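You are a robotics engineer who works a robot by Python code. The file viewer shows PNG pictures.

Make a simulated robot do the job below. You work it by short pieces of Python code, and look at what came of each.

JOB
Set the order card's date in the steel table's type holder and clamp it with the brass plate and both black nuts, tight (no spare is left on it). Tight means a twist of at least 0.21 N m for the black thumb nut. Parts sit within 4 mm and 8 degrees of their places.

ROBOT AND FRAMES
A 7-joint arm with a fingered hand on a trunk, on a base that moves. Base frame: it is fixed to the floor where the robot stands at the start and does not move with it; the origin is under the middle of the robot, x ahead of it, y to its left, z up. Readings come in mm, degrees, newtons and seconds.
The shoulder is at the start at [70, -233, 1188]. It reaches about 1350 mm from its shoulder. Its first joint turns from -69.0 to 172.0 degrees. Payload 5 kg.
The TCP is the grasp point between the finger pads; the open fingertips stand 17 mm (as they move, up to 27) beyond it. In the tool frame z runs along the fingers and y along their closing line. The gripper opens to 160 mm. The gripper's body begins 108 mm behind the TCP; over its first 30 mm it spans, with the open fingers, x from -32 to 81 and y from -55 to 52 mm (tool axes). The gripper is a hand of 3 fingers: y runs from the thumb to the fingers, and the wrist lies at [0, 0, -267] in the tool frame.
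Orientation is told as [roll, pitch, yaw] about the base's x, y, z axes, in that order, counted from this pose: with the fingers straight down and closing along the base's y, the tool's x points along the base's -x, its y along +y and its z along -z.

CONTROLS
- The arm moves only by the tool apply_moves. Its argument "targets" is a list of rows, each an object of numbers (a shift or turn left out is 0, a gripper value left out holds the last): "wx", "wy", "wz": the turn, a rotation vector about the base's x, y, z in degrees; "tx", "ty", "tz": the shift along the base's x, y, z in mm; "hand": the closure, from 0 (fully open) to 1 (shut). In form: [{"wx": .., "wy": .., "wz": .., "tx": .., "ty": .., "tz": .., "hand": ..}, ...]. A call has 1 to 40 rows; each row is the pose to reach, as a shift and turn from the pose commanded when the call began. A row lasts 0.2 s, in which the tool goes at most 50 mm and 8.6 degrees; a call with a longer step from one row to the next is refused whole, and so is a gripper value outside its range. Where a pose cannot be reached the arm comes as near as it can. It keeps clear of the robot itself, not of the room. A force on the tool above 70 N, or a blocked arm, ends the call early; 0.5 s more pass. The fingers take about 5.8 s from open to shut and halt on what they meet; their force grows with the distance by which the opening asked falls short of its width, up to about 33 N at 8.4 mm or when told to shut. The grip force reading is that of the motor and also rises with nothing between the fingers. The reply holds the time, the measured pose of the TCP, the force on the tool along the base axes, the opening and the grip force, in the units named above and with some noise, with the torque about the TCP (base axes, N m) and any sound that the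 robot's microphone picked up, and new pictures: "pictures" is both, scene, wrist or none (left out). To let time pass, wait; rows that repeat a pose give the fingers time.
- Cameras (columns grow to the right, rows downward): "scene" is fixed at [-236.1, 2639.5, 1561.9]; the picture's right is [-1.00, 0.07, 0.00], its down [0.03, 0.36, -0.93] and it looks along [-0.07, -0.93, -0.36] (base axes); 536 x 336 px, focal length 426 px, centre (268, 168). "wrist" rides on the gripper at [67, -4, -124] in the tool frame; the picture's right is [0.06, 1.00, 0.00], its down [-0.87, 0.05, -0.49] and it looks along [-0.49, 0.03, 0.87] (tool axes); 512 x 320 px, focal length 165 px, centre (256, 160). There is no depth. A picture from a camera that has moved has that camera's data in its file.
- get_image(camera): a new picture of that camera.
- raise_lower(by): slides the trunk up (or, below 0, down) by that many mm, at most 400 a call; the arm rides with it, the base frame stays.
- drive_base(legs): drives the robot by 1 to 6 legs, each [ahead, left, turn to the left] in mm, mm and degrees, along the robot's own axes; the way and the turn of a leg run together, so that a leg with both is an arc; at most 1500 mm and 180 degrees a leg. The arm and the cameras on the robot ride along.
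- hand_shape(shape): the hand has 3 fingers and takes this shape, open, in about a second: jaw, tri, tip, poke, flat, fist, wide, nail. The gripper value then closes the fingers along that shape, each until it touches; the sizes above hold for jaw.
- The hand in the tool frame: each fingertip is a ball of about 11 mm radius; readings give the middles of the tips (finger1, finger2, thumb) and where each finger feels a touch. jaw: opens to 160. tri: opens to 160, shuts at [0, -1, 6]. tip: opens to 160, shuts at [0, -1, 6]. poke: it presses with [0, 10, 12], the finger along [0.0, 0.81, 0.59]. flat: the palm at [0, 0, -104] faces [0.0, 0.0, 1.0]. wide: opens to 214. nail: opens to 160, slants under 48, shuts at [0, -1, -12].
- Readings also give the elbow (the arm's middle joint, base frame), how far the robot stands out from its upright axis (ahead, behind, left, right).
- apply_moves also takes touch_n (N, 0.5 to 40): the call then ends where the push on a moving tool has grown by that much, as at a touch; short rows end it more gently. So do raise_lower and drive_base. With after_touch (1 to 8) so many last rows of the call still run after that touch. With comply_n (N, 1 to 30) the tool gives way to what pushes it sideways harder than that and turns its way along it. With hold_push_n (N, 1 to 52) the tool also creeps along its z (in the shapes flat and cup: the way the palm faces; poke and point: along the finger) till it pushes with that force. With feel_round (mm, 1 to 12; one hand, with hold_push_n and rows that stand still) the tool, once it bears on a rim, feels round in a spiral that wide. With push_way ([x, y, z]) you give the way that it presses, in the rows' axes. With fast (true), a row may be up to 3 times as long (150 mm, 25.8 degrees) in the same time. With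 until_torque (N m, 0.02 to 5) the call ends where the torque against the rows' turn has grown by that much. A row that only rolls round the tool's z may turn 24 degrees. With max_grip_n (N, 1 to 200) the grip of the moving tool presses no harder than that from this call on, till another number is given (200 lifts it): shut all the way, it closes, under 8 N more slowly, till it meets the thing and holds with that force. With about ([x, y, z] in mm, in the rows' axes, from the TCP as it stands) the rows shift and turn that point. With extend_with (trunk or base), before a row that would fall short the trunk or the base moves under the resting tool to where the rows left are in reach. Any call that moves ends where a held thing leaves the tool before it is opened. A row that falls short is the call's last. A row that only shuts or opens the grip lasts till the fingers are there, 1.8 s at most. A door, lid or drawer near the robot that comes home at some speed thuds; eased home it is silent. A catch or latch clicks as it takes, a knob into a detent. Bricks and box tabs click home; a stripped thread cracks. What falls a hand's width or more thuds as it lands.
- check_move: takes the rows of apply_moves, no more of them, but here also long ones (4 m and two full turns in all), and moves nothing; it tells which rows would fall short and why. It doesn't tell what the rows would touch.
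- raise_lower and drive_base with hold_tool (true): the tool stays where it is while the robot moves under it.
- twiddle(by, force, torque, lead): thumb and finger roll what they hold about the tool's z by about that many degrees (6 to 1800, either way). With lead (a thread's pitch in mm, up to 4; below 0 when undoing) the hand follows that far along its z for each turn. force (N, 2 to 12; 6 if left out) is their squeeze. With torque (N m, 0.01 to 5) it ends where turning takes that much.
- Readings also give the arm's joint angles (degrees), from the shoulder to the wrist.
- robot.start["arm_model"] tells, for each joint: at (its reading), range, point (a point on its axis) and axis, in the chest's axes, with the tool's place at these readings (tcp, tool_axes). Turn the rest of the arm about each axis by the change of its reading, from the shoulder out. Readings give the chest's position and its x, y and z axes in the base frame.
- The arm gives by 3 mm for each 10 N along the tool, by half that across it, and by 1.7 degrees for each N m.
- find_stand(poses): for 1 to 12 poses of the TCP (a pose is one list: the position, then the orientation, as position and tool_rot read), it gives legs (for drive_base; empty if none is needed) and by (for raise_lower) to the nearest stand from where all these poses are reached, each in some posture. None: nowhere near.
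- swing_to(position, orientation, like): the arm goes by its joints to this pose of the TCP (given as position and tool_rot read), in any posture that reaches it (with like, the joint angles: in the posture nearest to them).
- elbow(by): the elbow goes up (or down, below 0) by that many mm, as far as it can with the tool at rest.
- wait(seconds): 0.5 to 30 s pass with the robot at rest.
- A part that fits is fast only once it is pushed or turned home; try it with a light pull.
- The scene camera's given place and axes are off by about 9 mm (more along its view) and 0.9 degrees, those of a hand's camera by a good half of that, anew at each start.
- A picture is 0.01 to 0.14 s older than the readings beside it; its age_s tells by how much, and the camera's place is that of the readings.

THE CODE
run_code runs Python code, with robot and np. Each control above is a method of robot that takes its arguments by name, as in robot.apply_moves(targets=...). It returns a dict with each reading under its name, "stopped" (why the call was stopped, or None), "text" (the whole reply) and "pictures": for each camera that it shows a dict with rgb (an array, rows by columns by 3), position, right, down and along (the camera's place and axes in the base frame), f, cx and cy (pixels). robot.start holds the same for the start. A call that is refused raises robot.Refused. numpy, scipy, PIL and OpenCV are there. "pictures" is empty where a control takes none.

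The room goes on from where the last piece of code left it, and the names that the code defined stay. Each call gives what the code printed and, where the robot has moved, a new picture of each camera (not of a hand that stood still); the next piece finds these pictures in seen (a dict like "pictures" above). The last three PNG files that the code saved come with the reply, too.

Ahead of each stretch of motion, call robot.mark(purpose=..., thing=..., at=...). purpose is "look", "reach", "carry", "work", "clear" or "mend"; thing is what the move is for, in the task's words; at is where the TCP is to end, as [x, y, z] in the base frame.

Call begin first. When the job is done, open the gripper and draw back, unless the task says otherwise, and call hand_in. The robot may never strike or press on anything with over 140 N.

Request:
begin()

```text
The code runs in /workdir/runs/start0.
clock: 0.0
position: [604.4, 297.6, 1153.8]
tool_rot: [0.0, 0.0, 0.0]
force: [-0.2, -0.2, 0.6]
wrist_torque: [0.03, 0.04, -0.01]
opening: 159.9
gripper_force: 0.0
shape: jaw
fingertips: [[14.3, 89.5, 7.1], [-15.1, 90.4, 7.0], [-0.2, -91.9, 5.1]]
joint angles: [126.4, -6.6, -93.8, 86.8, -83.7, 36.4, 94.2]
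elbow: [517.6, -129.8, 1514.5]
trunk travel left (down, up): [-578.0, 362.0]
robot x, y, heading: [-0.3, 0.4, 0.0]
stands out: [661.0, 280.0, 400.0, 310.0]
chest position: [5.1, -0.5, 1187.0]
chest axes: [[1.0, 0.0, -0.0042], [0.0, 1.0, 0.0004], [0.0042, -0.0004, 1.0]]
at 0 s; pictures: scene, wrist
```

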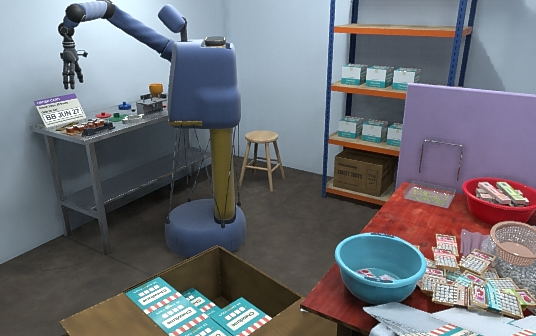

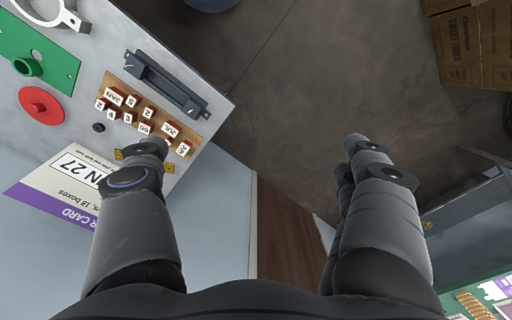

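```python
from PIL import Image
import cv2
print(robot.start.keys())
print(robot.start['arm_model'])
def up(p,name,box=None,s=3):
    im=Image.fromarray(p['rgb'])
    if box: im=im.crop(box)
    im=im.resize((im.width*s,im.height*s),Image.LANCZOS); im.save(name)
P=robot.start['pictures']
for k in P: print(k,{a:b for a,b in P[k].items() if a!='rgb'})
up(P['scene'],'a.png',(20,60,190,160),7)
up(P['wrist'],'b.png',(0,0,256,240),5)
```

```text
dict_keys(['stopped', 'text', 'clock', 'position', 'tool_rot', 'force', 'wrist_torque', 'opening', 'gripper_force', 'shape', 'fingertips', 'joint angles', 'elbow', 'trunk travel left (down, up)', 'robot x, y, heading', 'stands out', 'chest position', 'chest axes', 'pictures', 'arm_model'])
{'at': [126.42, -6.65, -93.84, 86.77, -83.68, 36.37, 94.22], 'range': [[-66.0, 170.0], [-23.0, 147.0], [-147.0, 147.0], [2.0, 144.0], [-84.0, 84.0], [-115.0, 115.0], [-172.0, 172.0]], 'point': [[65.0, -144.8, 0.9], [65.0, -232.7, 0.9], [199.2, -213.2, 100.8], [510.5, -130.2, 329.3], [537.3, 294.5, 313.9], [593.6, 298.6, 238.5], [594.0, 298.6, 183.5]], 'axis': [[0.0, -1.0, 0.0004], [0.5971, -0.0003, -0.8022], [0.7968, 0.116, 0.593], [-0.602, 0.0668, 0.7957], [0.7985, 0.06, 0.599], [-0.0739, 0.9973, -0.0014], [0.0076, -0.0009, -1.0]], 'slides': [False, False, False, False, False, False, False], 'tcp': [595.6, 298.4, -28.2], 'tool_axes': [[-1.0, -0.0003, -0.0076], [-0.0003, 1.0, -0.0009], [0.0076, -0.0009, -1.0]]}
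scene {'position': array([-236.1, 2639.5, 1561.9]), 'right': array([-0.9974,  0.0716,  0.    ]), 'down': array([ 0.0255,  0.3551, -0.9345]), 'along': array([-0.0669, -0.9321, -0.356 ]), 'f': 426.5, 'cx': 268.0, 'cy': 168.0, 'age_s': 0.08}
wrist {'position': array([ 538.1,  294.3, 1277.6]), 'right': array([-6.22e-02,  9.98e-01,  4.00e-04]), 'down': array([0.869 , 0.0539, 0.492 ]), 'along': array([ 0.4911,  0.0311, -0.8706]), 'f': 165.3, 'cx': 256.0, 'cy': 160.0, 'age_s': 0.023}
at 0 s; pictures: a.png, b.png
```

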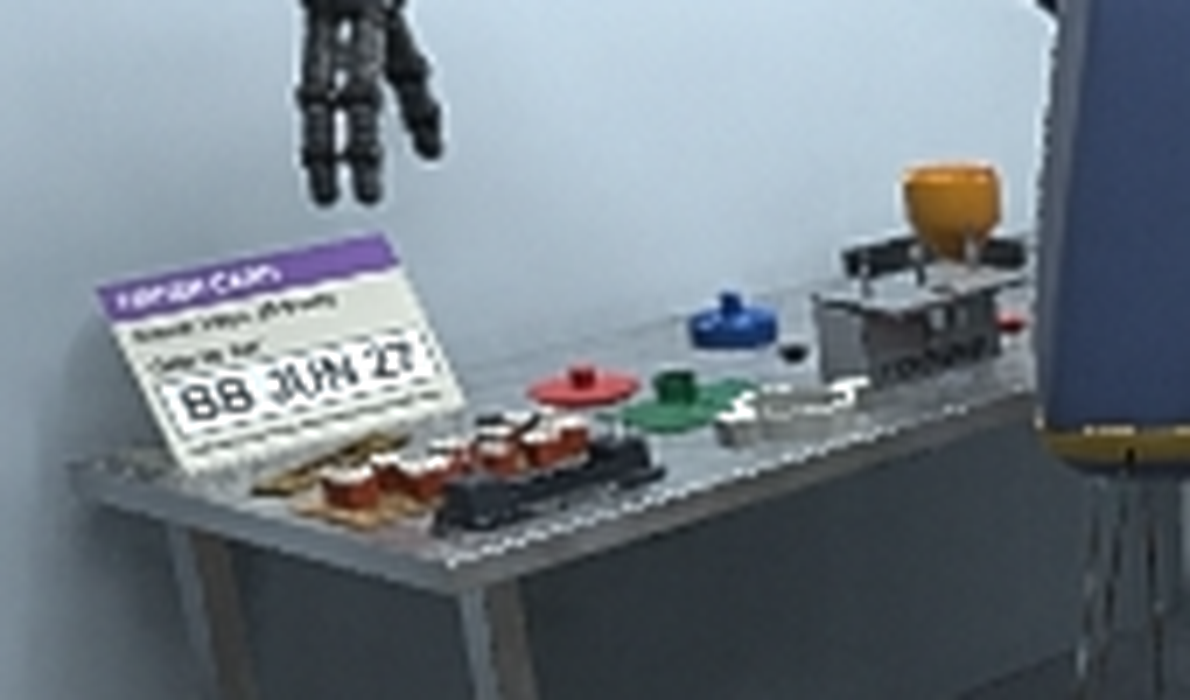

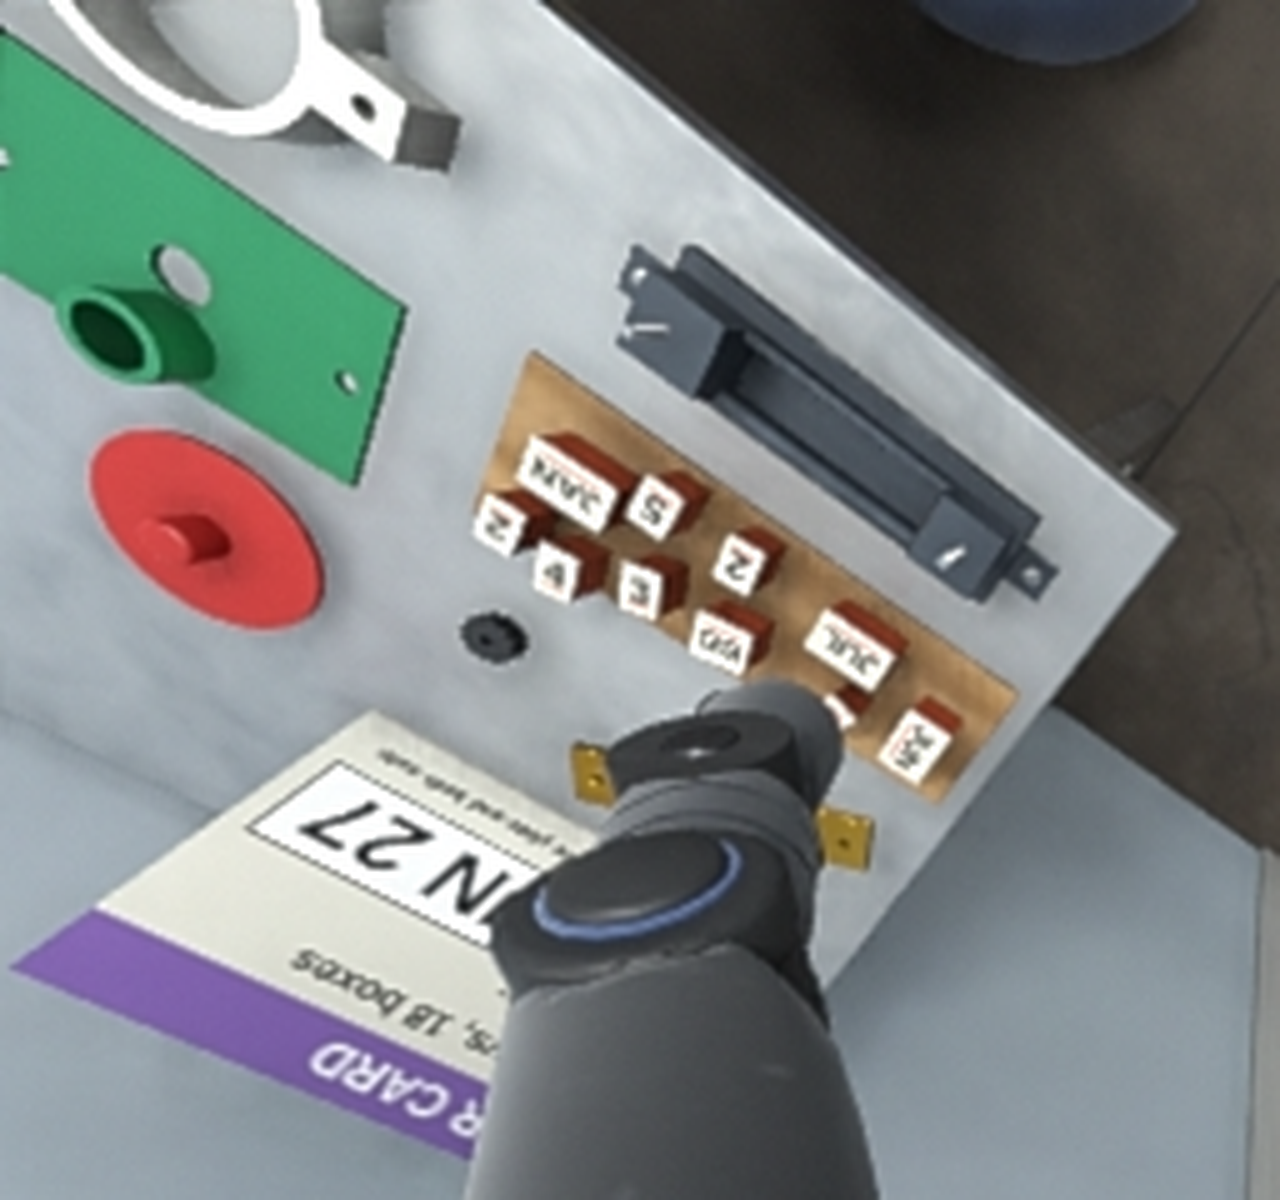

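```python
def ray(p,u,v):
    d=np.array(p['along'])+np.array(p['right'])*(u-p['cx'])/p['f']+np.array(p['down'])*(v-p['cy'])/p['f']
    return np.array(p['position'],float),d/np.linalg.norm(d)
def tri(*obs):
    A=np.zeros((3,3));b=np.zeros(3);rs=[]
    for p,u,v in obs:
        o,d=ray(p,u,v);M=np.eye(3)-np.outer(d,d);A+=M;b+=M@o;rs.append((o,M))
    x=np.linalg.solve(A,b)
    return x.round(1),[round(float(np.linalg.norm(M@(x-o))),1) for o,M in rs]
def onz(p,u,v,z):
    o,d=ray(p,u,v);return (o+d*(z-o[2])/d[2]).round(1)
def proj(p,X):
    d=np.array(X,float)-p['position'];z=d@p['along']
    return np.array([p['cx']+p['f']*(d@p['right'])/z,p['cy']+p['f']*(d@p['down'])/z]).T
S0,W0=P['scene'],P['wrist']
print('corner',tri((S0,85,140.7),(W0,235,105.6)))
print('red knob',tri((S0,20+582/7,60+370/7),(W0,165/5,540/5)))
print('green tube',tri((S0,20+675/7,60+372/7),(W0,108/5,335/5)))
print('card top',tri((S0,20+385/7,60+232/7),(W0,12/5,967/5)))
print('card bot',tri((S0,20+468/7,60+408/7),(W0,370/5,712/5)))
ims=[robot.get_image(camera='scene') for i in range(12)]
print(ims[0].keys())
av=np.mean([i['pictures']['scene']['rgb'].astype(float) for i in ims],0)
up({'rgb':av.astype(np.uint8)},'a.png',(25,75,185,150),8)
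```

```text
corner (array([631.8, 247.7, 842.8]), [4.1, 4.1])
red knob (array([ 651. , -196. ,  899.3]), [1.9, 1.9])
green tube (array([ 564.9, -174.9,  898.9]), [3.5, 3.5])
card top (array([ 799.8, -192.5, 1028.3]), [12.3, 12.3])
card bot (array([ 751.7, -181.8,  867.2]), [6.0, 6.0])
dict_keys(['stopped', 'text', 'taken', 'pictures'])
at 0 s; pictures: a.png
```

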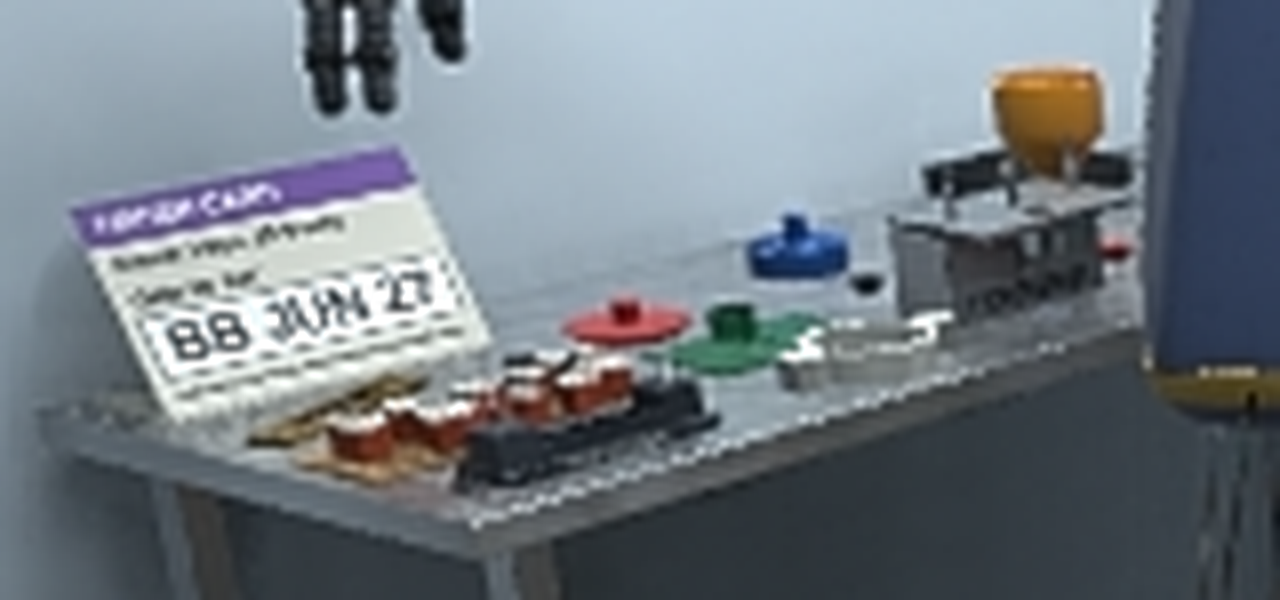

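```python
def avg(cam='wrist',n=8):
    ims=[robot.get_image(camera=cam)['pictures'][cam] for i in range(n)]
    p=dict(ims[-1]);p['rgb']=np.mean([i['rgb'].astype(float) for i in ims],0).round().astype(np.uint8)
    for k in ['position','right','down','along']: p[k]=np.mean([i[k] for i in ims],0)
    return p
W0=avg()
def top(p,z,c,ang,size,s=2,name=None,grid=50):
    # image up = direction ang (deg)
    a=np.radians(ang);f=np.array([np.cos(a),np.sin(a),0]);r=np.array([np.sin(a),-np.cos(a),0])
    w,h=int(size[0]*s),int(size[1]*s)
    U,V=np.meshgrid((np.arange(w)-w/2)/s,(np.arange(h)-h/2)/s)
    X=np.array([c[0],c[1],z])+U[...,None]*r-V[...,None]*f
    d=X-p['position'];zz=d@p['along']
    mu=p['cx']+p['f']*(d@p['right'])/zz-0.5;mv=p['cy']+p['f']*(d@p['down'])/zz-0.5
    im=cv2.remap(p['rgb'],mu.astype(np.float32),mv.astype(np.float32),cv2.INTER_CUBIC)
    if name: Image.fromarray(im).save(name)
    return im
top(W0,855,(600,-50),0,(800,700),1.5,'a.png')
for n,(u,v) in dict(corner=(235,105.6),edge=(108,0),side=(166,195),nut=(99,127.5),h1=(128,55),h2=(206,115),pl1=(119,156),pl2=(169,169)).items(): print(n,onz(W0,u,v,855))
print(onz(S0,25+867/8,75+284/8,862), onz(S0,25+520/8,75+360/8,862))
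up(W0,'b.png',None,3)
```

```text
corner [625.3 247.9 855. ]
edge [445.8   7.4 855. ]
side [928.9  18.2 855. ]
nut [ 703.7 -110.7  855. ]
h1 [533.6  17.2 855. ]
h2 [653.1 174.2 855. ]
pl1 [787.8 -87.4 855. ]
pl2 [824.1  48.3 855. ]
[ 507.9 -411.2  862. ] [ 730.7 -156.3  862. ]
at 0 s; pictures: a.png, b.png
```

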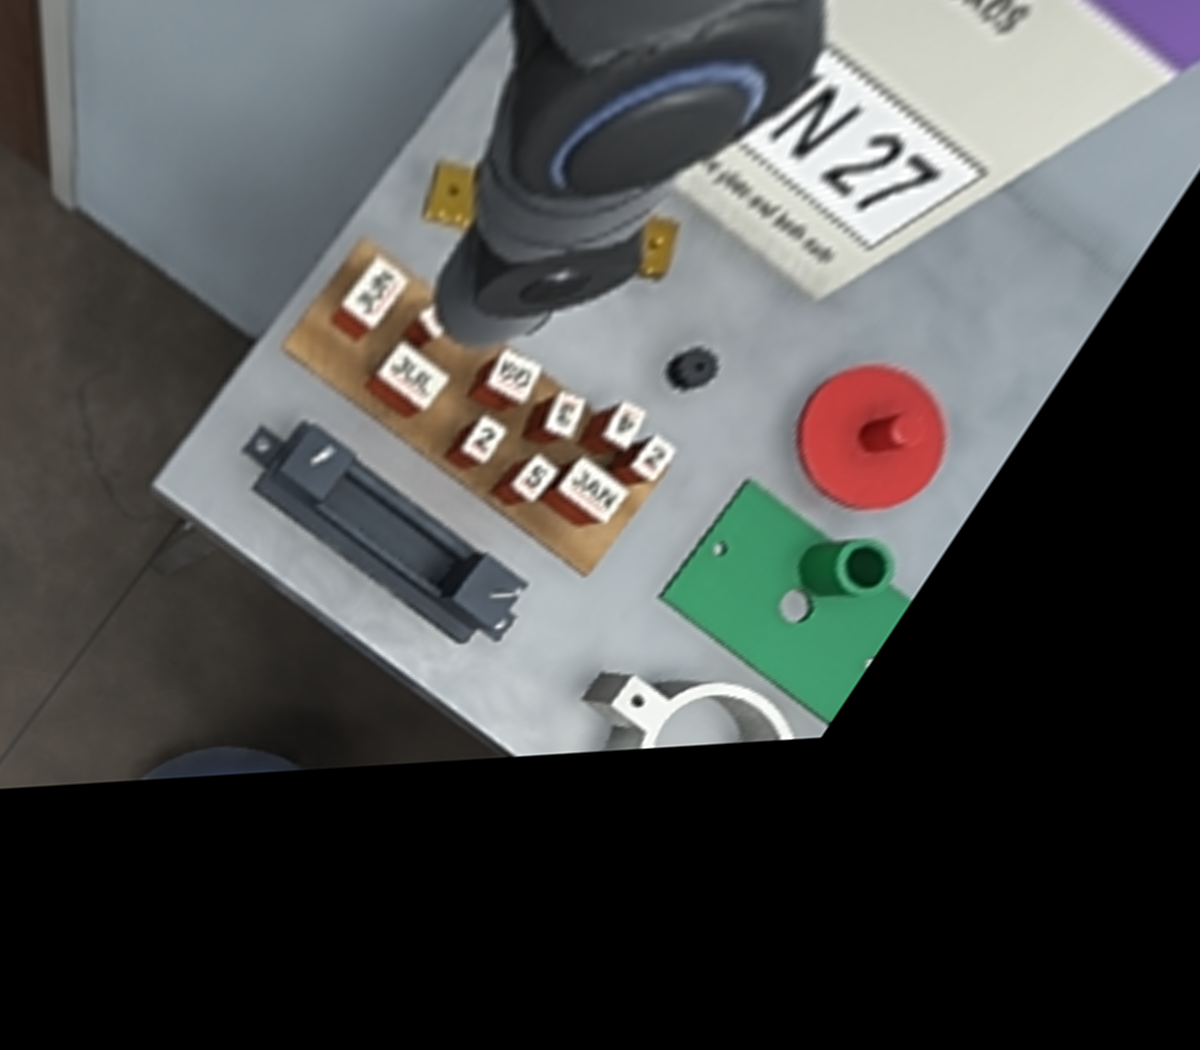

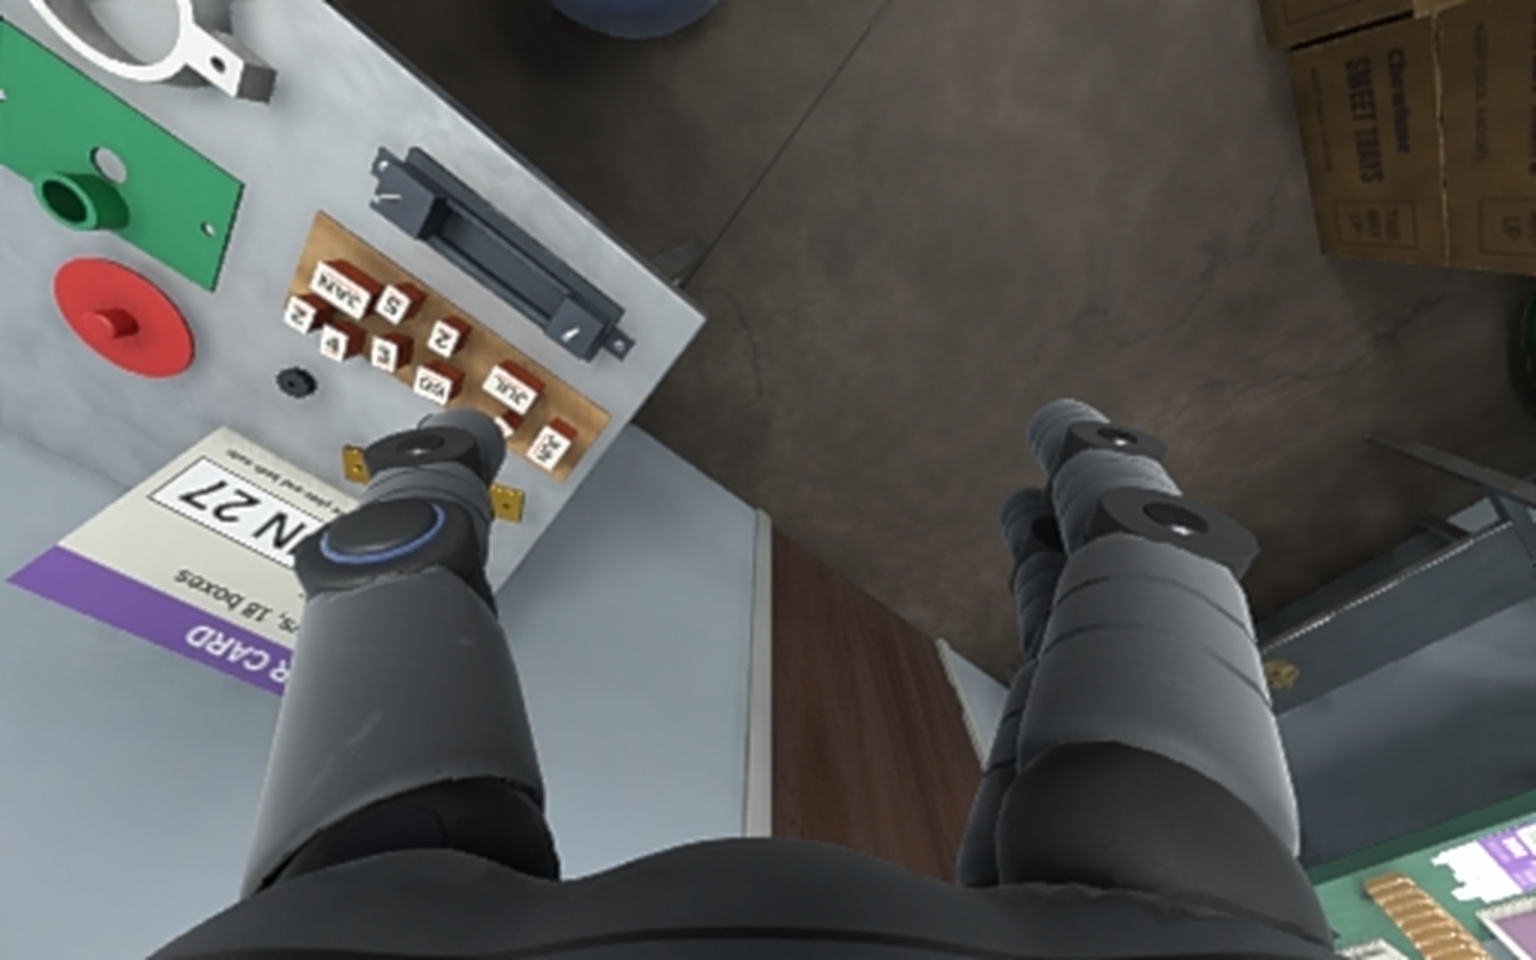

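```python
from scipy.spatial.transform import Rotation as Rot
cmd={'p':np.array(robot.start['position'],float),'yaw':0.0,'h':0.0}
def rows_to(way,step=40,astep=8.0,ease=True):
    # way: list of (pos,yaw,hand); piecewise path with eased ends
    pts=[(cmd['p'],cmd['yaw'],cmd['h'])]
    for p,y,h in way:
        pts.append((np.array(p,float) if p is not None else pts[-1][0], pts[-1][1] if y is None else y, pts[-1][2] if h is None else h))
    L=[max(np.linalg.norm(b[0]-a[0])/step,abs(b[1]-a[1])/astep,abs(b[2]-a[2])/0.036,1e-6) for a,b in zip(pts[:-1],pts[1:])]
    T=sum(L);cs=np.r_[0,np.cumsum(L)]
    n=int(np.ceil(T))
    if ease and n>=2:
        w=np.ones(n+1);w[0]=w[-1]=0.5
    else: w=np.ones(max(n,1))
    ss=np.cumsum(w)/w.sum()*T
    out=[]
    for s in ss:
        out.append((np.array([np.interp(s,cs,[q[0][i] for q in pts]) for i in range(3)]),float(np.interp(s,cs,[q[1] for q in pts])),float(np.interp(s,cs,[q[2] for q in pts]))))
    return out
def fmt(ch,hand=True):
    R=[]
    for p,y,h in ch:
        d=p-cmd['p'];r=dict(tx=float(d[0]),ty=float(d[1]),tz=float(d[2]),wz=float(y-cmd['yaw']))
        if hand: r['hand']=float(np.clip(h,0,1))
        R.append(r)
    return R
def show(r):
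    print({k:r.get(k) for k in ['stopped','clock','position','tool_rot','force','wrist_torque','opening','gripper_force','fingertips','joint angles']})
    ex={k:v for k,v in r.items() if k not in robot.start}
    if ex: print(ex)
last=robot.start
def go(way,step=40,astep=8.0,ease=True,quiet=False,**kw):
    global last
    rs=rows_to(way,step,astep,ease)
    hand=any(w[2] is not None for w in way)
    for i in range(0,len(rs),40):
        ch=rs[i:i+40]
        r=robot.apply_moves(targets=fmt(ch,hand),**kw);last=r
        if r['stopped'] or 'hold_push_n' in kw or 'comply_n' in kw:
            cmd['p']=np.array(r['position'],float)
            y=r['tool_rot'][2];cmd['yaw']=y+360*round((ch[-1][1]-y)/360);cmd['h']=ch[-1][2]
            print(r['text']);return r
        cmd['p'],cmd['yaw'],cmd['h']=ch[-1]
    if not quiet: show(r)
    return r
def chk(way):
    print(robot.check_move(targets=fmt([(np.array(p,float),y,0) for p,y in way],False))['text'])
chk([((690,40,1000),53),((690,40,880),53),((690,40,950),53),((620,120,950),233),((620,120,880),233)])
chk([((690,40,1000),-37),((690,40,880),-37),((690,40,880),-127)])
```

```text
every row is in reach
fingertips at the last pose, as now bent (base frame): [[701.0, 78.0, 874.0], [683.0, 54.0, 874.0], [546.0, 176.0, 876.0]]
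would fall short: row 3 (row 3: joint 5, 7 at its end (1 is at the shoulder); short by 1.0 mm and 41.0 degrees; another posture of the arm reaches the last pose; with extend_with the robot looks for a place from which the rows are in reach)
fingertips at the last pose, as now bent (base frame): [[771.0, -2.0, 874.0], [753.0, -26.0, 874.0], [616.0, 96.0, 876.0]]
at 0 s; pictures: scene, wrist
```

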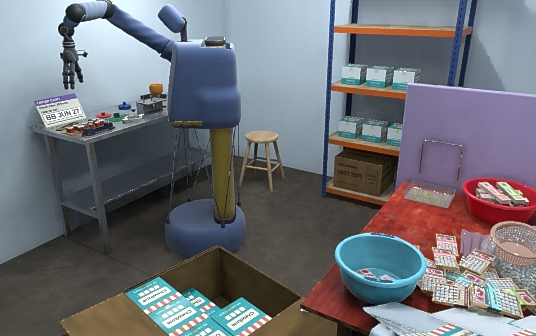

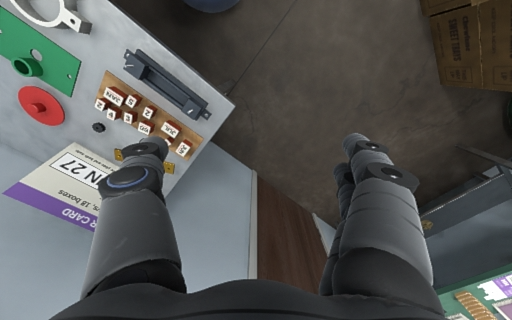

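```python
robot.mark(purpose='reach',thing='type piece BB',at=[670,50,1010])
r=robot.hand_shape(shape='tip');print(r['text'])
r=go([((670,50,1010),53,None)])
V={}
def snap(name,n=8,s=3):
    p=avg('wrist',n);p['tcp']=np.array(last['position']);p['rot']=np.array(last['tool_rot']);p['cmd']=dict(cmd);p['tips']=np.array(last['fingertips']);V[name]=p
    up(p,'w.png',None,s);return p
W0['tcp']=np.array(robot.start['position']);W0['rot']=np.zeros(3);V['w0']=W0
p=snap('w1')
top(p,855,(690,30),-36.7,(480,400),3,'a.png');
```

```text
clock: 0.9
position: [604.6, 297.2, 1153.8]
tool_rot: [0.0, 0.0, 0.0]
force: [0.5, 0.5, 0.2]
wrist_torque: [0.03, 0.0, 0.04]
opening: 159.9
gripper_force: 0.2
shape: tip
fingertips: [[14.3, 89.5, 7.1], [-15.1, 90.4, 7.0], [-0.2, -91.9, 5.1]]
joint angles: [126.4, -6.6, -93.8, 86.8, -83.7, 36.4, 94.2]
elbow: [517.6, -129.8, 1514.5]
trunk travel left (down, up): [-578.0, 362.0]
robot x, y, heading: [-0.3, 0.4, 0.0]
stands out: [661.0, 280.0, 399.0, 310.0]
chest position: [5.1, -0.5, 1187.0]
chest axes: [[1.0, 0.0, -0.0042], [0.0, 1.0, 0.0004], [0.0042, -0.0004, 1.0]]
{'stopped': None, 'clock': 3.9, 'position': [668.0, 51.2, 1010.8], 'tool_rot': [0.1, -0.2, 53.2], 'force': [0.0, -0.1, -0.5], 'wrist_torque': [-0.01, -0.02, -0.02], 'opening': 160.0, 'gripper_force': 0.1, 'fingertips': [[14.9, 88.9, 5.2], [-14.9, 89.6, 6.2], [-0.2, -91.9, 5.1]], 'joint angles': [128.5, 13.7, -116.8, 109.8, -61.6, 29.2, 41.6]}
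{"joints allow a turn about the tool's z of": [130.0, -220.0]}
at 4 s; pictures: scene, wrist, w.png, a.png
```

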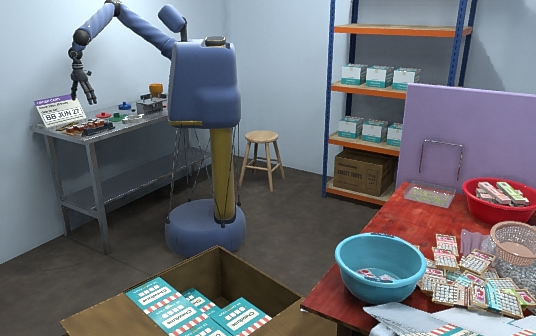

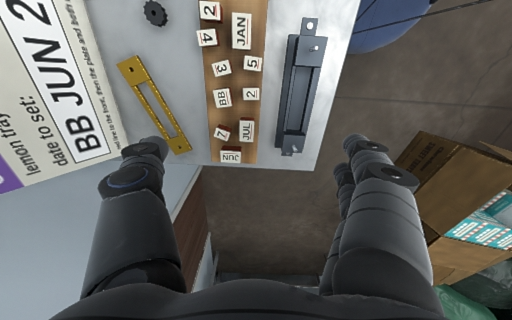

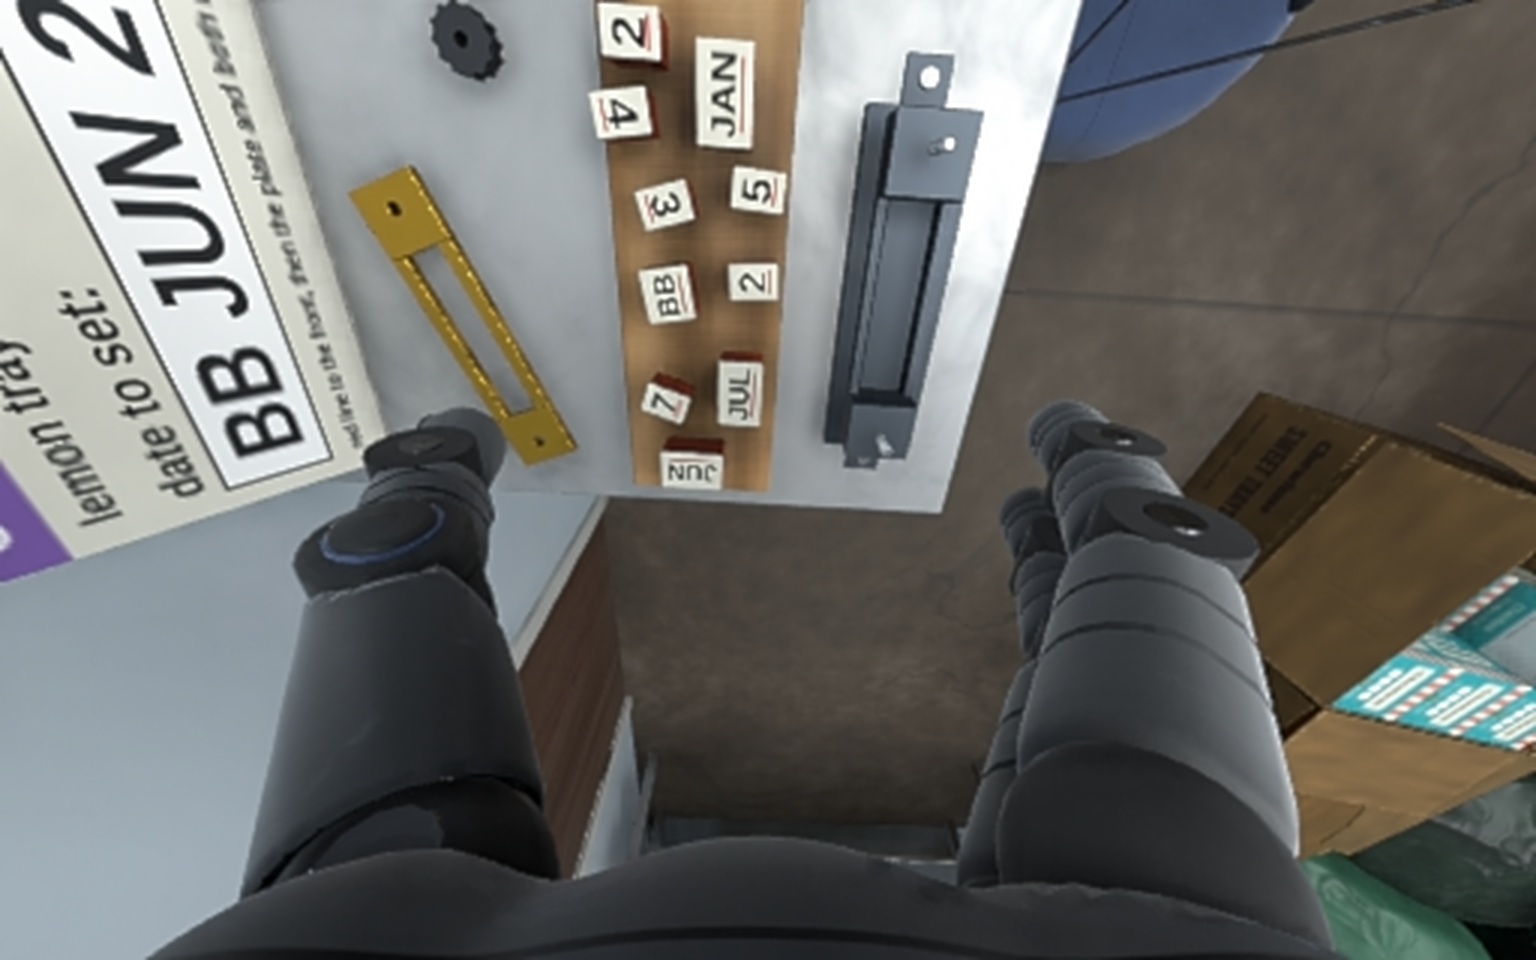

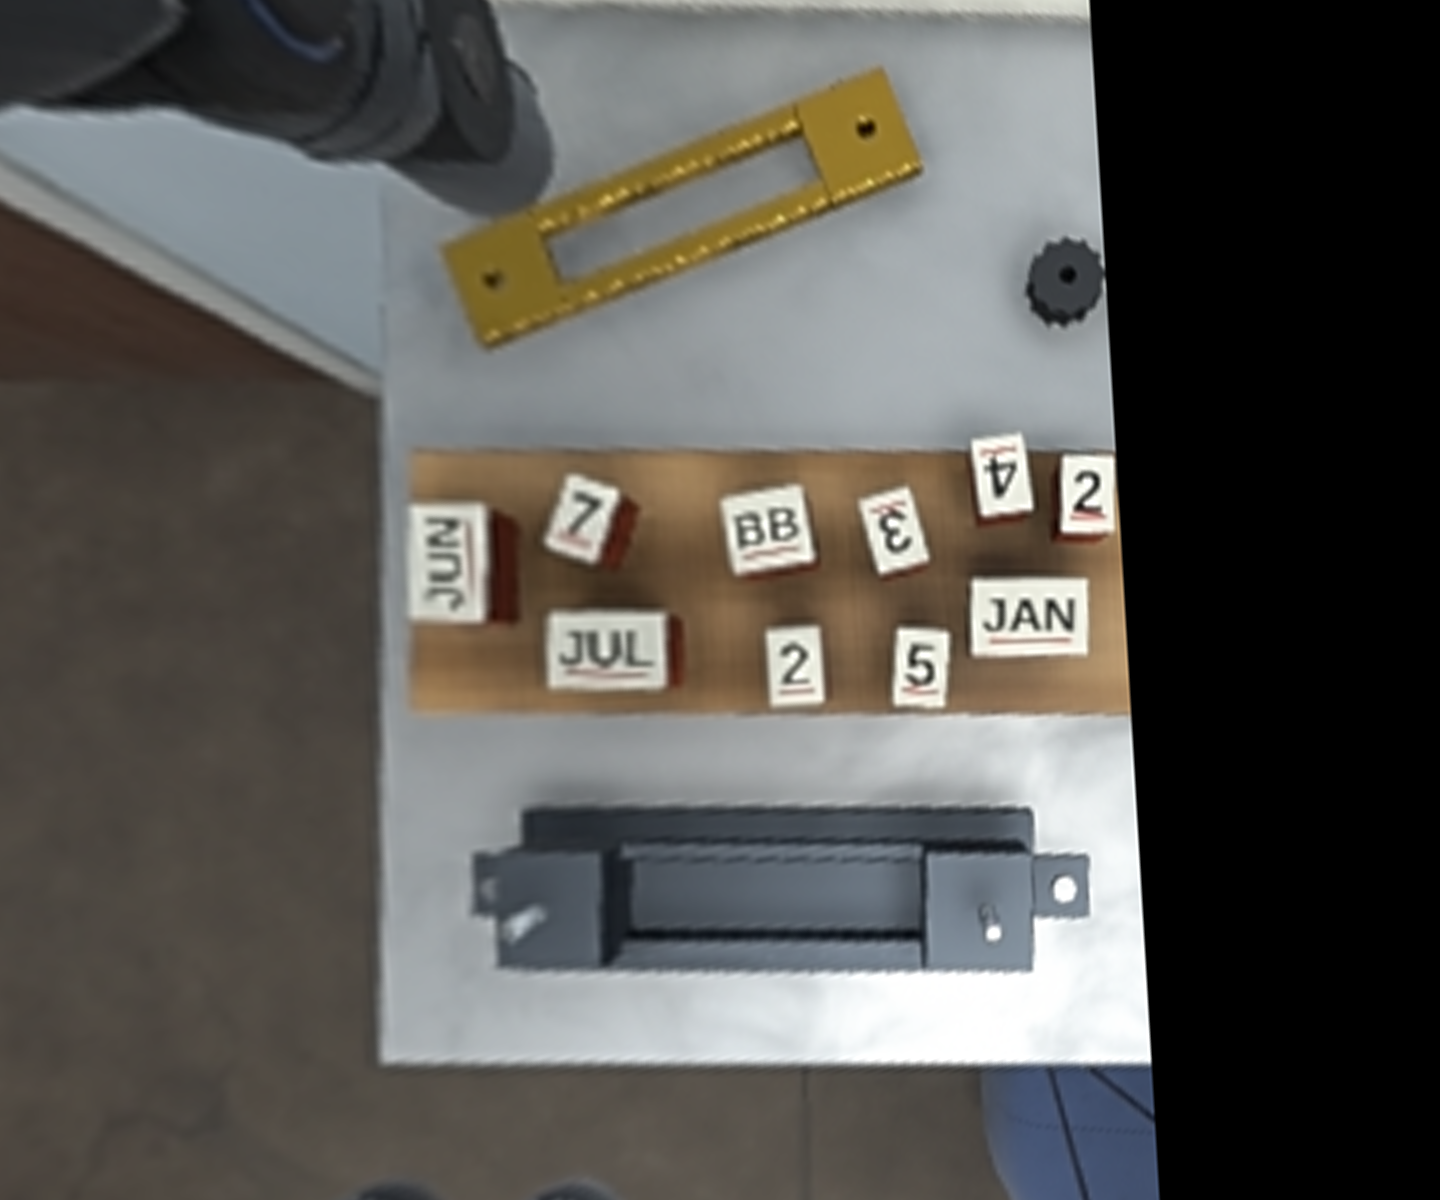

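```python
from PIL import ImageDraw
def crop(p,box,s,name,pts=None,segs=None,gam=1.0,tick=10):
    rgb=(255*(p['rgb']/255.)**gam).astype(np.uint8)
    im=Image.fromarray(rgb).crop(box);im=im.resize((im.width*s,im.height*s),Image.BICUBIC);d=ImageDraw.Draw(im)
    for u in range(-(-box[0]//tick)*tick,box[2],tick):
        x=(u-box[0])*s;d.line([(x,0),(x,8)],fill=(255,255,0));d.text((x+2,8),str(u),fill=(255,255,0))
    for v in range(-(-box[1]//tick)*tick,box[3],tick):
        y=(v-box[1])*s;d.line([(0,y),(8,y)],fill=(255,255,0));d.text((10,y-5),str(v),fill=(255,255,0))
    T=lambda q:((q[0]-box[0])*s,(q[1]-box[1])*s)
    for q in (pts if pts is not None else []):
        x,y=T(q);d.ellipse([x-2,y-2,x+2,y+2],fill=(0,255,0))
    for a,b in (segs or []): d.line([T(a),T(b)],fill=(255,0,255))
    im.save(name)
crop(V['w0'],(85,40,245,180),8,'a.png',gam=0.8)
crop(V['w1'],(190,0,340,175),8,'b.png',gam=0.8)
```

```text
at 4 s; pictures: a.png, b.png
```

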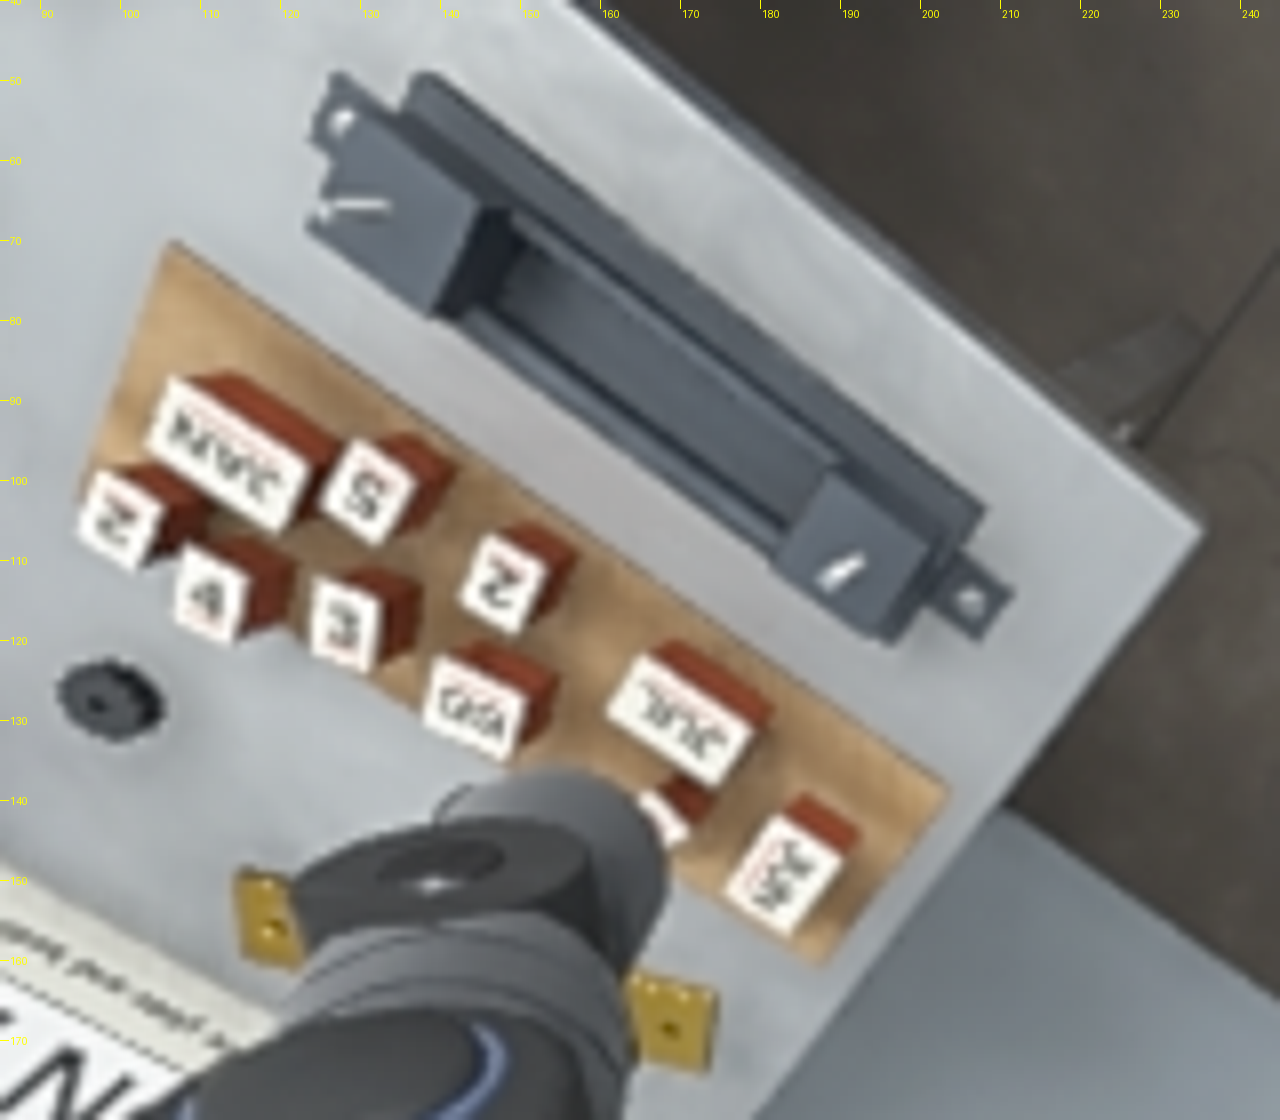

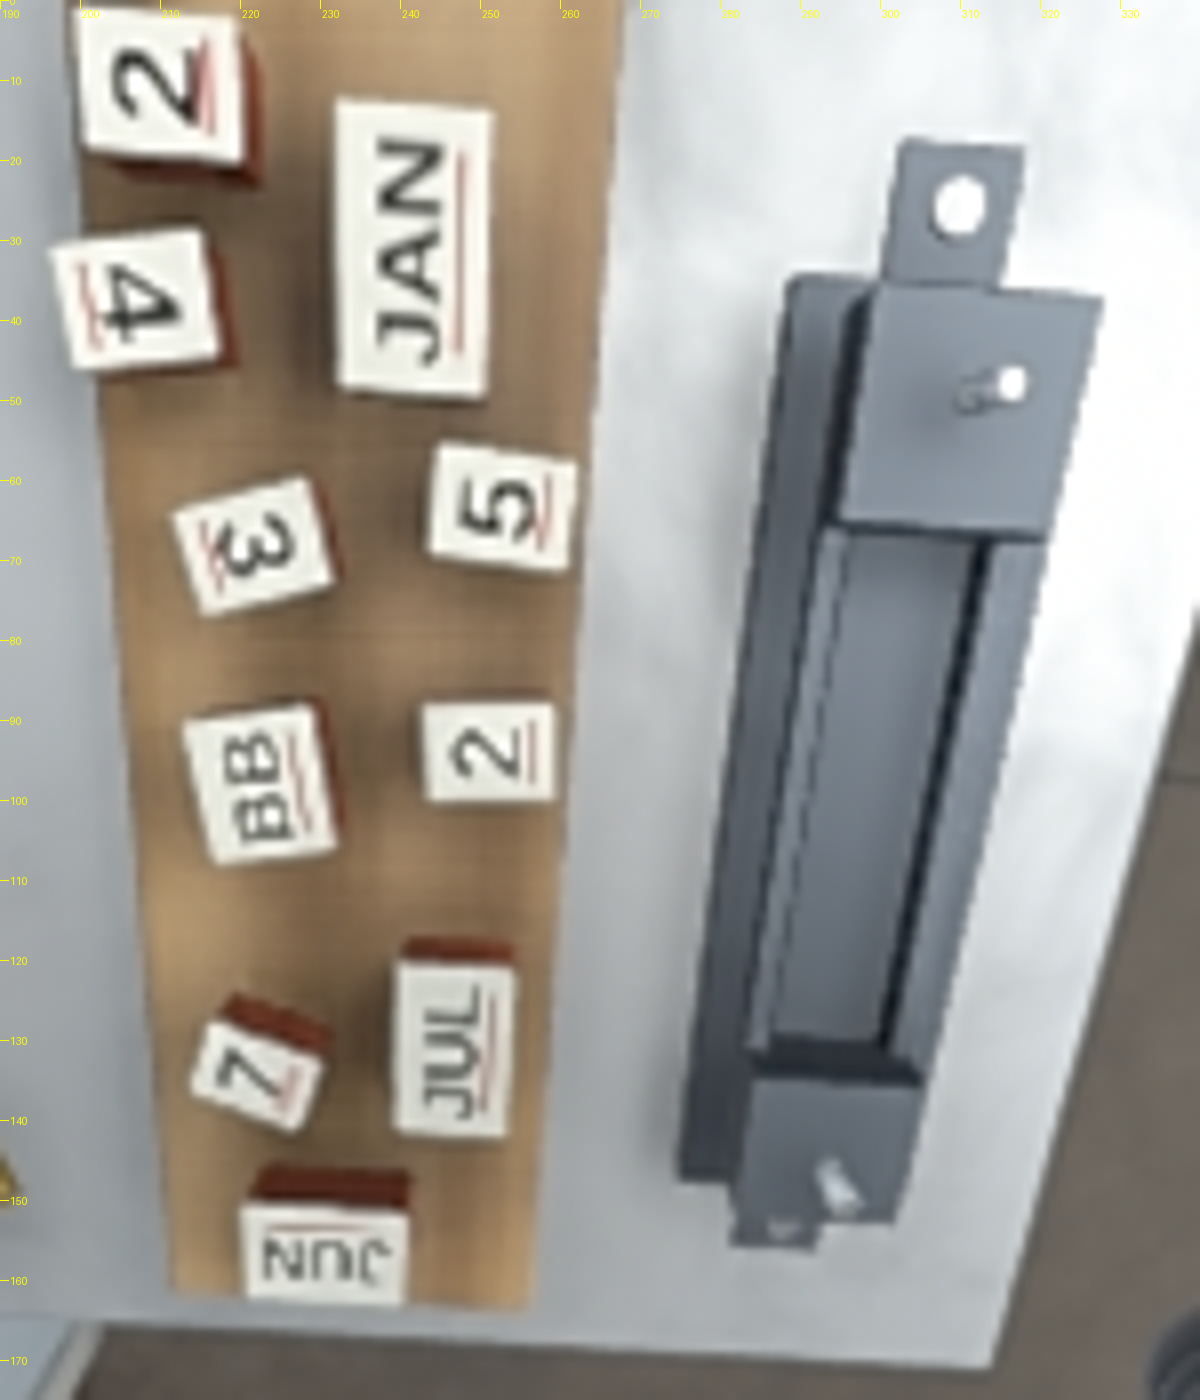

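```python
from scipy.optimize import least_squares
TA=np.radians(-36.7);TF=np.array([np.cos(TA),np.sin(TA),0]);TR=np.array([np.sin(TA),-np.cos(TA),0]);TO=np.array([690.,30,0])
def toT(X): X=np.array(X,float);return np.stack([(X-TO)@TR,(X-TO)@TF,X[...,2]],-1)
def toB(a,b=None,z=None):
    if b is None: a=np.array(a,float);return TO+a[...,0:1]*TR+a[...,1:2]*TF+a[...,2:3]*np.array([0,0,1.])
    return TO+a*TR+b*TF+np.array([0,0,z])
np.set_printoptions(suppress=True,precision=2,linewidth=160)
c0=lambda x,y:(85+x/8,40+y/8); c1=lambda x,y:(190+x/8,y/8)
OB={}
def ob(n,**k): OB.setdefault(n,{}).update(k)
ob('tcorner',w0=c0(1205,530),w1=c1(992,1368))
ob('trayFL',w0=c0(950,788),w1=c1(531,1311))
ob('trayBL',w0=c0(822,970),w1=c1(172,1292))
ob('screwR',w0=c0(342,121),w1=c1(958,207))
ob('screwL',w0=c0(970,600),w1=c1(783,1226))
ob('studRtop',w0=c0(322,212),w1=c1(1011,384))
ob('studRbot',w0=c0(386,206),w1=c1(968,400))
ob('studLtop',w0=c0(828,582),w1=c1(848,1203))
ob('studLbot',w0=c0(856,558),w1=c1(828,1168))
ob('blkR_BL',w0=c0(432,318),w1=c1(839,520))
ob('blkR_FL',w0=c0(482,204),w1=c1(1046,536))
ob('blkR_BR',w0=c0(305,228),w1=c1(873,284))
ob('blkL_BR',w0=c0(770,570),w1=c1(752,1078))
ob('blkL_FR',w0=c0(832,474),w1=c1(921,1087))
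ob('blkL_FL',w0=c0(932,546),w1=c1(893,1224))
ob('tabR_FR',w0=c0(335,70),w1=c1(1026,146))
LQ={'JAN':dict(w0=[(312,464),(172,374),(143,441),(280,533)],w1=[(485,398),(493,111),(335,98),(338,387)]),
'5':dict(w0=[(416,480),(357,438),(320,504),(380,545)],w1=[(568,572),(577,461),(438,441),(428,553)]),
'2':dict(w0=[(548,570),(492,531),(461,594),(516,635)],w1=[(555,800),(555,703),(421,702),(426,801)]),
'BB':dict(w0=[(526,700),(438,654),(422,718),(508,762)],w1=[(336,850),(311,704),(183,720),(216,864)]),
'JUL':dict(w0=[(756,731),(641,653),(606,709),(717,787)],w1=[(506,1137),(514,966),(395,959),(394,1131)]),
'JUN':dict(w0=[(782,814),(725,892),(790,935),(846,857)],w1=[(409,1209),(240,1201),(247,1297),(406,1304)]),
'3':dict(w0=[(380,598),(314,573),(307,645),(371,672)],w1=[(334,582),(305,477),(170,512),(203,616)]),
'4':dict(w0=[(250,578),(186,544),(172,612),(233,644)],w1=[(220,358),(200,230),(50,244),(73,369)]),
'7':dict(w1=[(296,1133),(326,1058),(216,1015),(190,1092)])}
for n,q in LQ.items():
    for v,cf in (('w0',c0),('w1',c1)):
        if v in q: q[v]=[cf(*x) for x in q[v]]
for n,o in OB.items():
    X,e=tri(*[(V[v],*o[v]) for v in o]);print(n,toT(X),e)
for n,q in LQ.items():
    if len(q)>1:
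        Xs=np.array([toT(tri(*[(V[v],*q[v][i]) for v in q])[0]) for i in range(4)])
        print(n,Xs.mean(0),np.linalg.norm(Xs-np.roll(Xs,1,0),axis=1))
```

```text
tcorner [-139.21 -172.99  814.7 ] [0.7, 0.7]
trayFL [-123.18  -39.05  821.5 ] [0.1, 0.1]
trayBL [-124.64   60.63  820.2 ] [1.0, 1.0]
screwR [ 121.19 -104.36  822.  ] [0.5, 0.5]
screwL [ -92.05 -103.91  823.4 ] [0.0, 0.0]
studRtop [  88.21 -103.12  879.6 ] [0.4, 0.4]
studRbot [  88.49 -104.16  853.2 ] [0.1, 0.1]
studLtop [ -59.41 -103.02  877.9 ] [1.1, 1.1]
studLbot [ -60.17 -104.34  855.5 ] [0.4, 0.4]
blkR_BL [ 68.57 -84.46 852.5 ] [0.2, 0.2]
blkR_FL [  68.08 -122.62  854.5 ] [0.3, 0.3]
blkR_BR [103.91 -84.19 853.3 ] [0.0, 0.0]
blkL_BR [-40.55 -83.48 854.  ] [0.5, 0.5]
blkL_FR [ -40.84 -121.74  853.5 ] [0.8, 0.8]
blkL_FL [ -75.54 -122.54  853.1 ] [0.4, 0.4]
tabR_FR [ 129.94 -114.93  819.1 ] [0.8, 0.8]
JAN [103.84  -4.86 848.23] [26.56 39.73 25.85 40.46]
5 [ 66.71 -22.11 849.08] [26.9  18.16 25.77 18.09]
2 [ 23.77 -21.48 847.67] [26.4  18.72 26.41 19.44]
BB [ 14.5   24.97 848.8 ] [25.63 28.68 26.08 28.68]
JUL [-40.32 -15.77 848.15] [26.26 41.38 25.82 41.19]
JUN [-95.13  14.06 847.12] [25.9  40.51 26.53 40.16]
3 [ 57.93  24.35 848.82] [26.35 18.24 25.75 18.38]
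4 [ 94.55  43.75 847.62] [26.5  18.48 26.11 18.02]
at 4 s; pictures: none, as the robot has not moved
```

```python
t=toB(14.5,25,920)
robot.mark(purpose='reach',thing='type piece BB',at=t.tolist())
r=go([(t,65,0.76)])
p=snap('w2')
top(p,848,(690,30),-36.7,(320,320),4,'a.png');
```

```text
{'stopped': None, 'clock': 9.0, 'position': [699.9, 4.3, 920.5], 'tool_rot': [0.2, 0.1, 64.9], 'force': [0.4, 0.6, -1.1], 'wrist_torque': [0.01, -0.02, 0.01], 'opening': 38.8, 'gripper_force': 0.2, 'fingertips': [[14.4, 29.2, 5.9], [-15.6, 28.6, 6.6], [-0.5, -30.9, 5.2]], 'joint angles': [123.7, 15.2, -124.0, 109.1, -57.3, 23.1, 25.8]}
{"joints allow a turn about the tool's z of": [150.0, -200.0]}
at 9 s; pictures: scene, wrist, w.png, a.png
```

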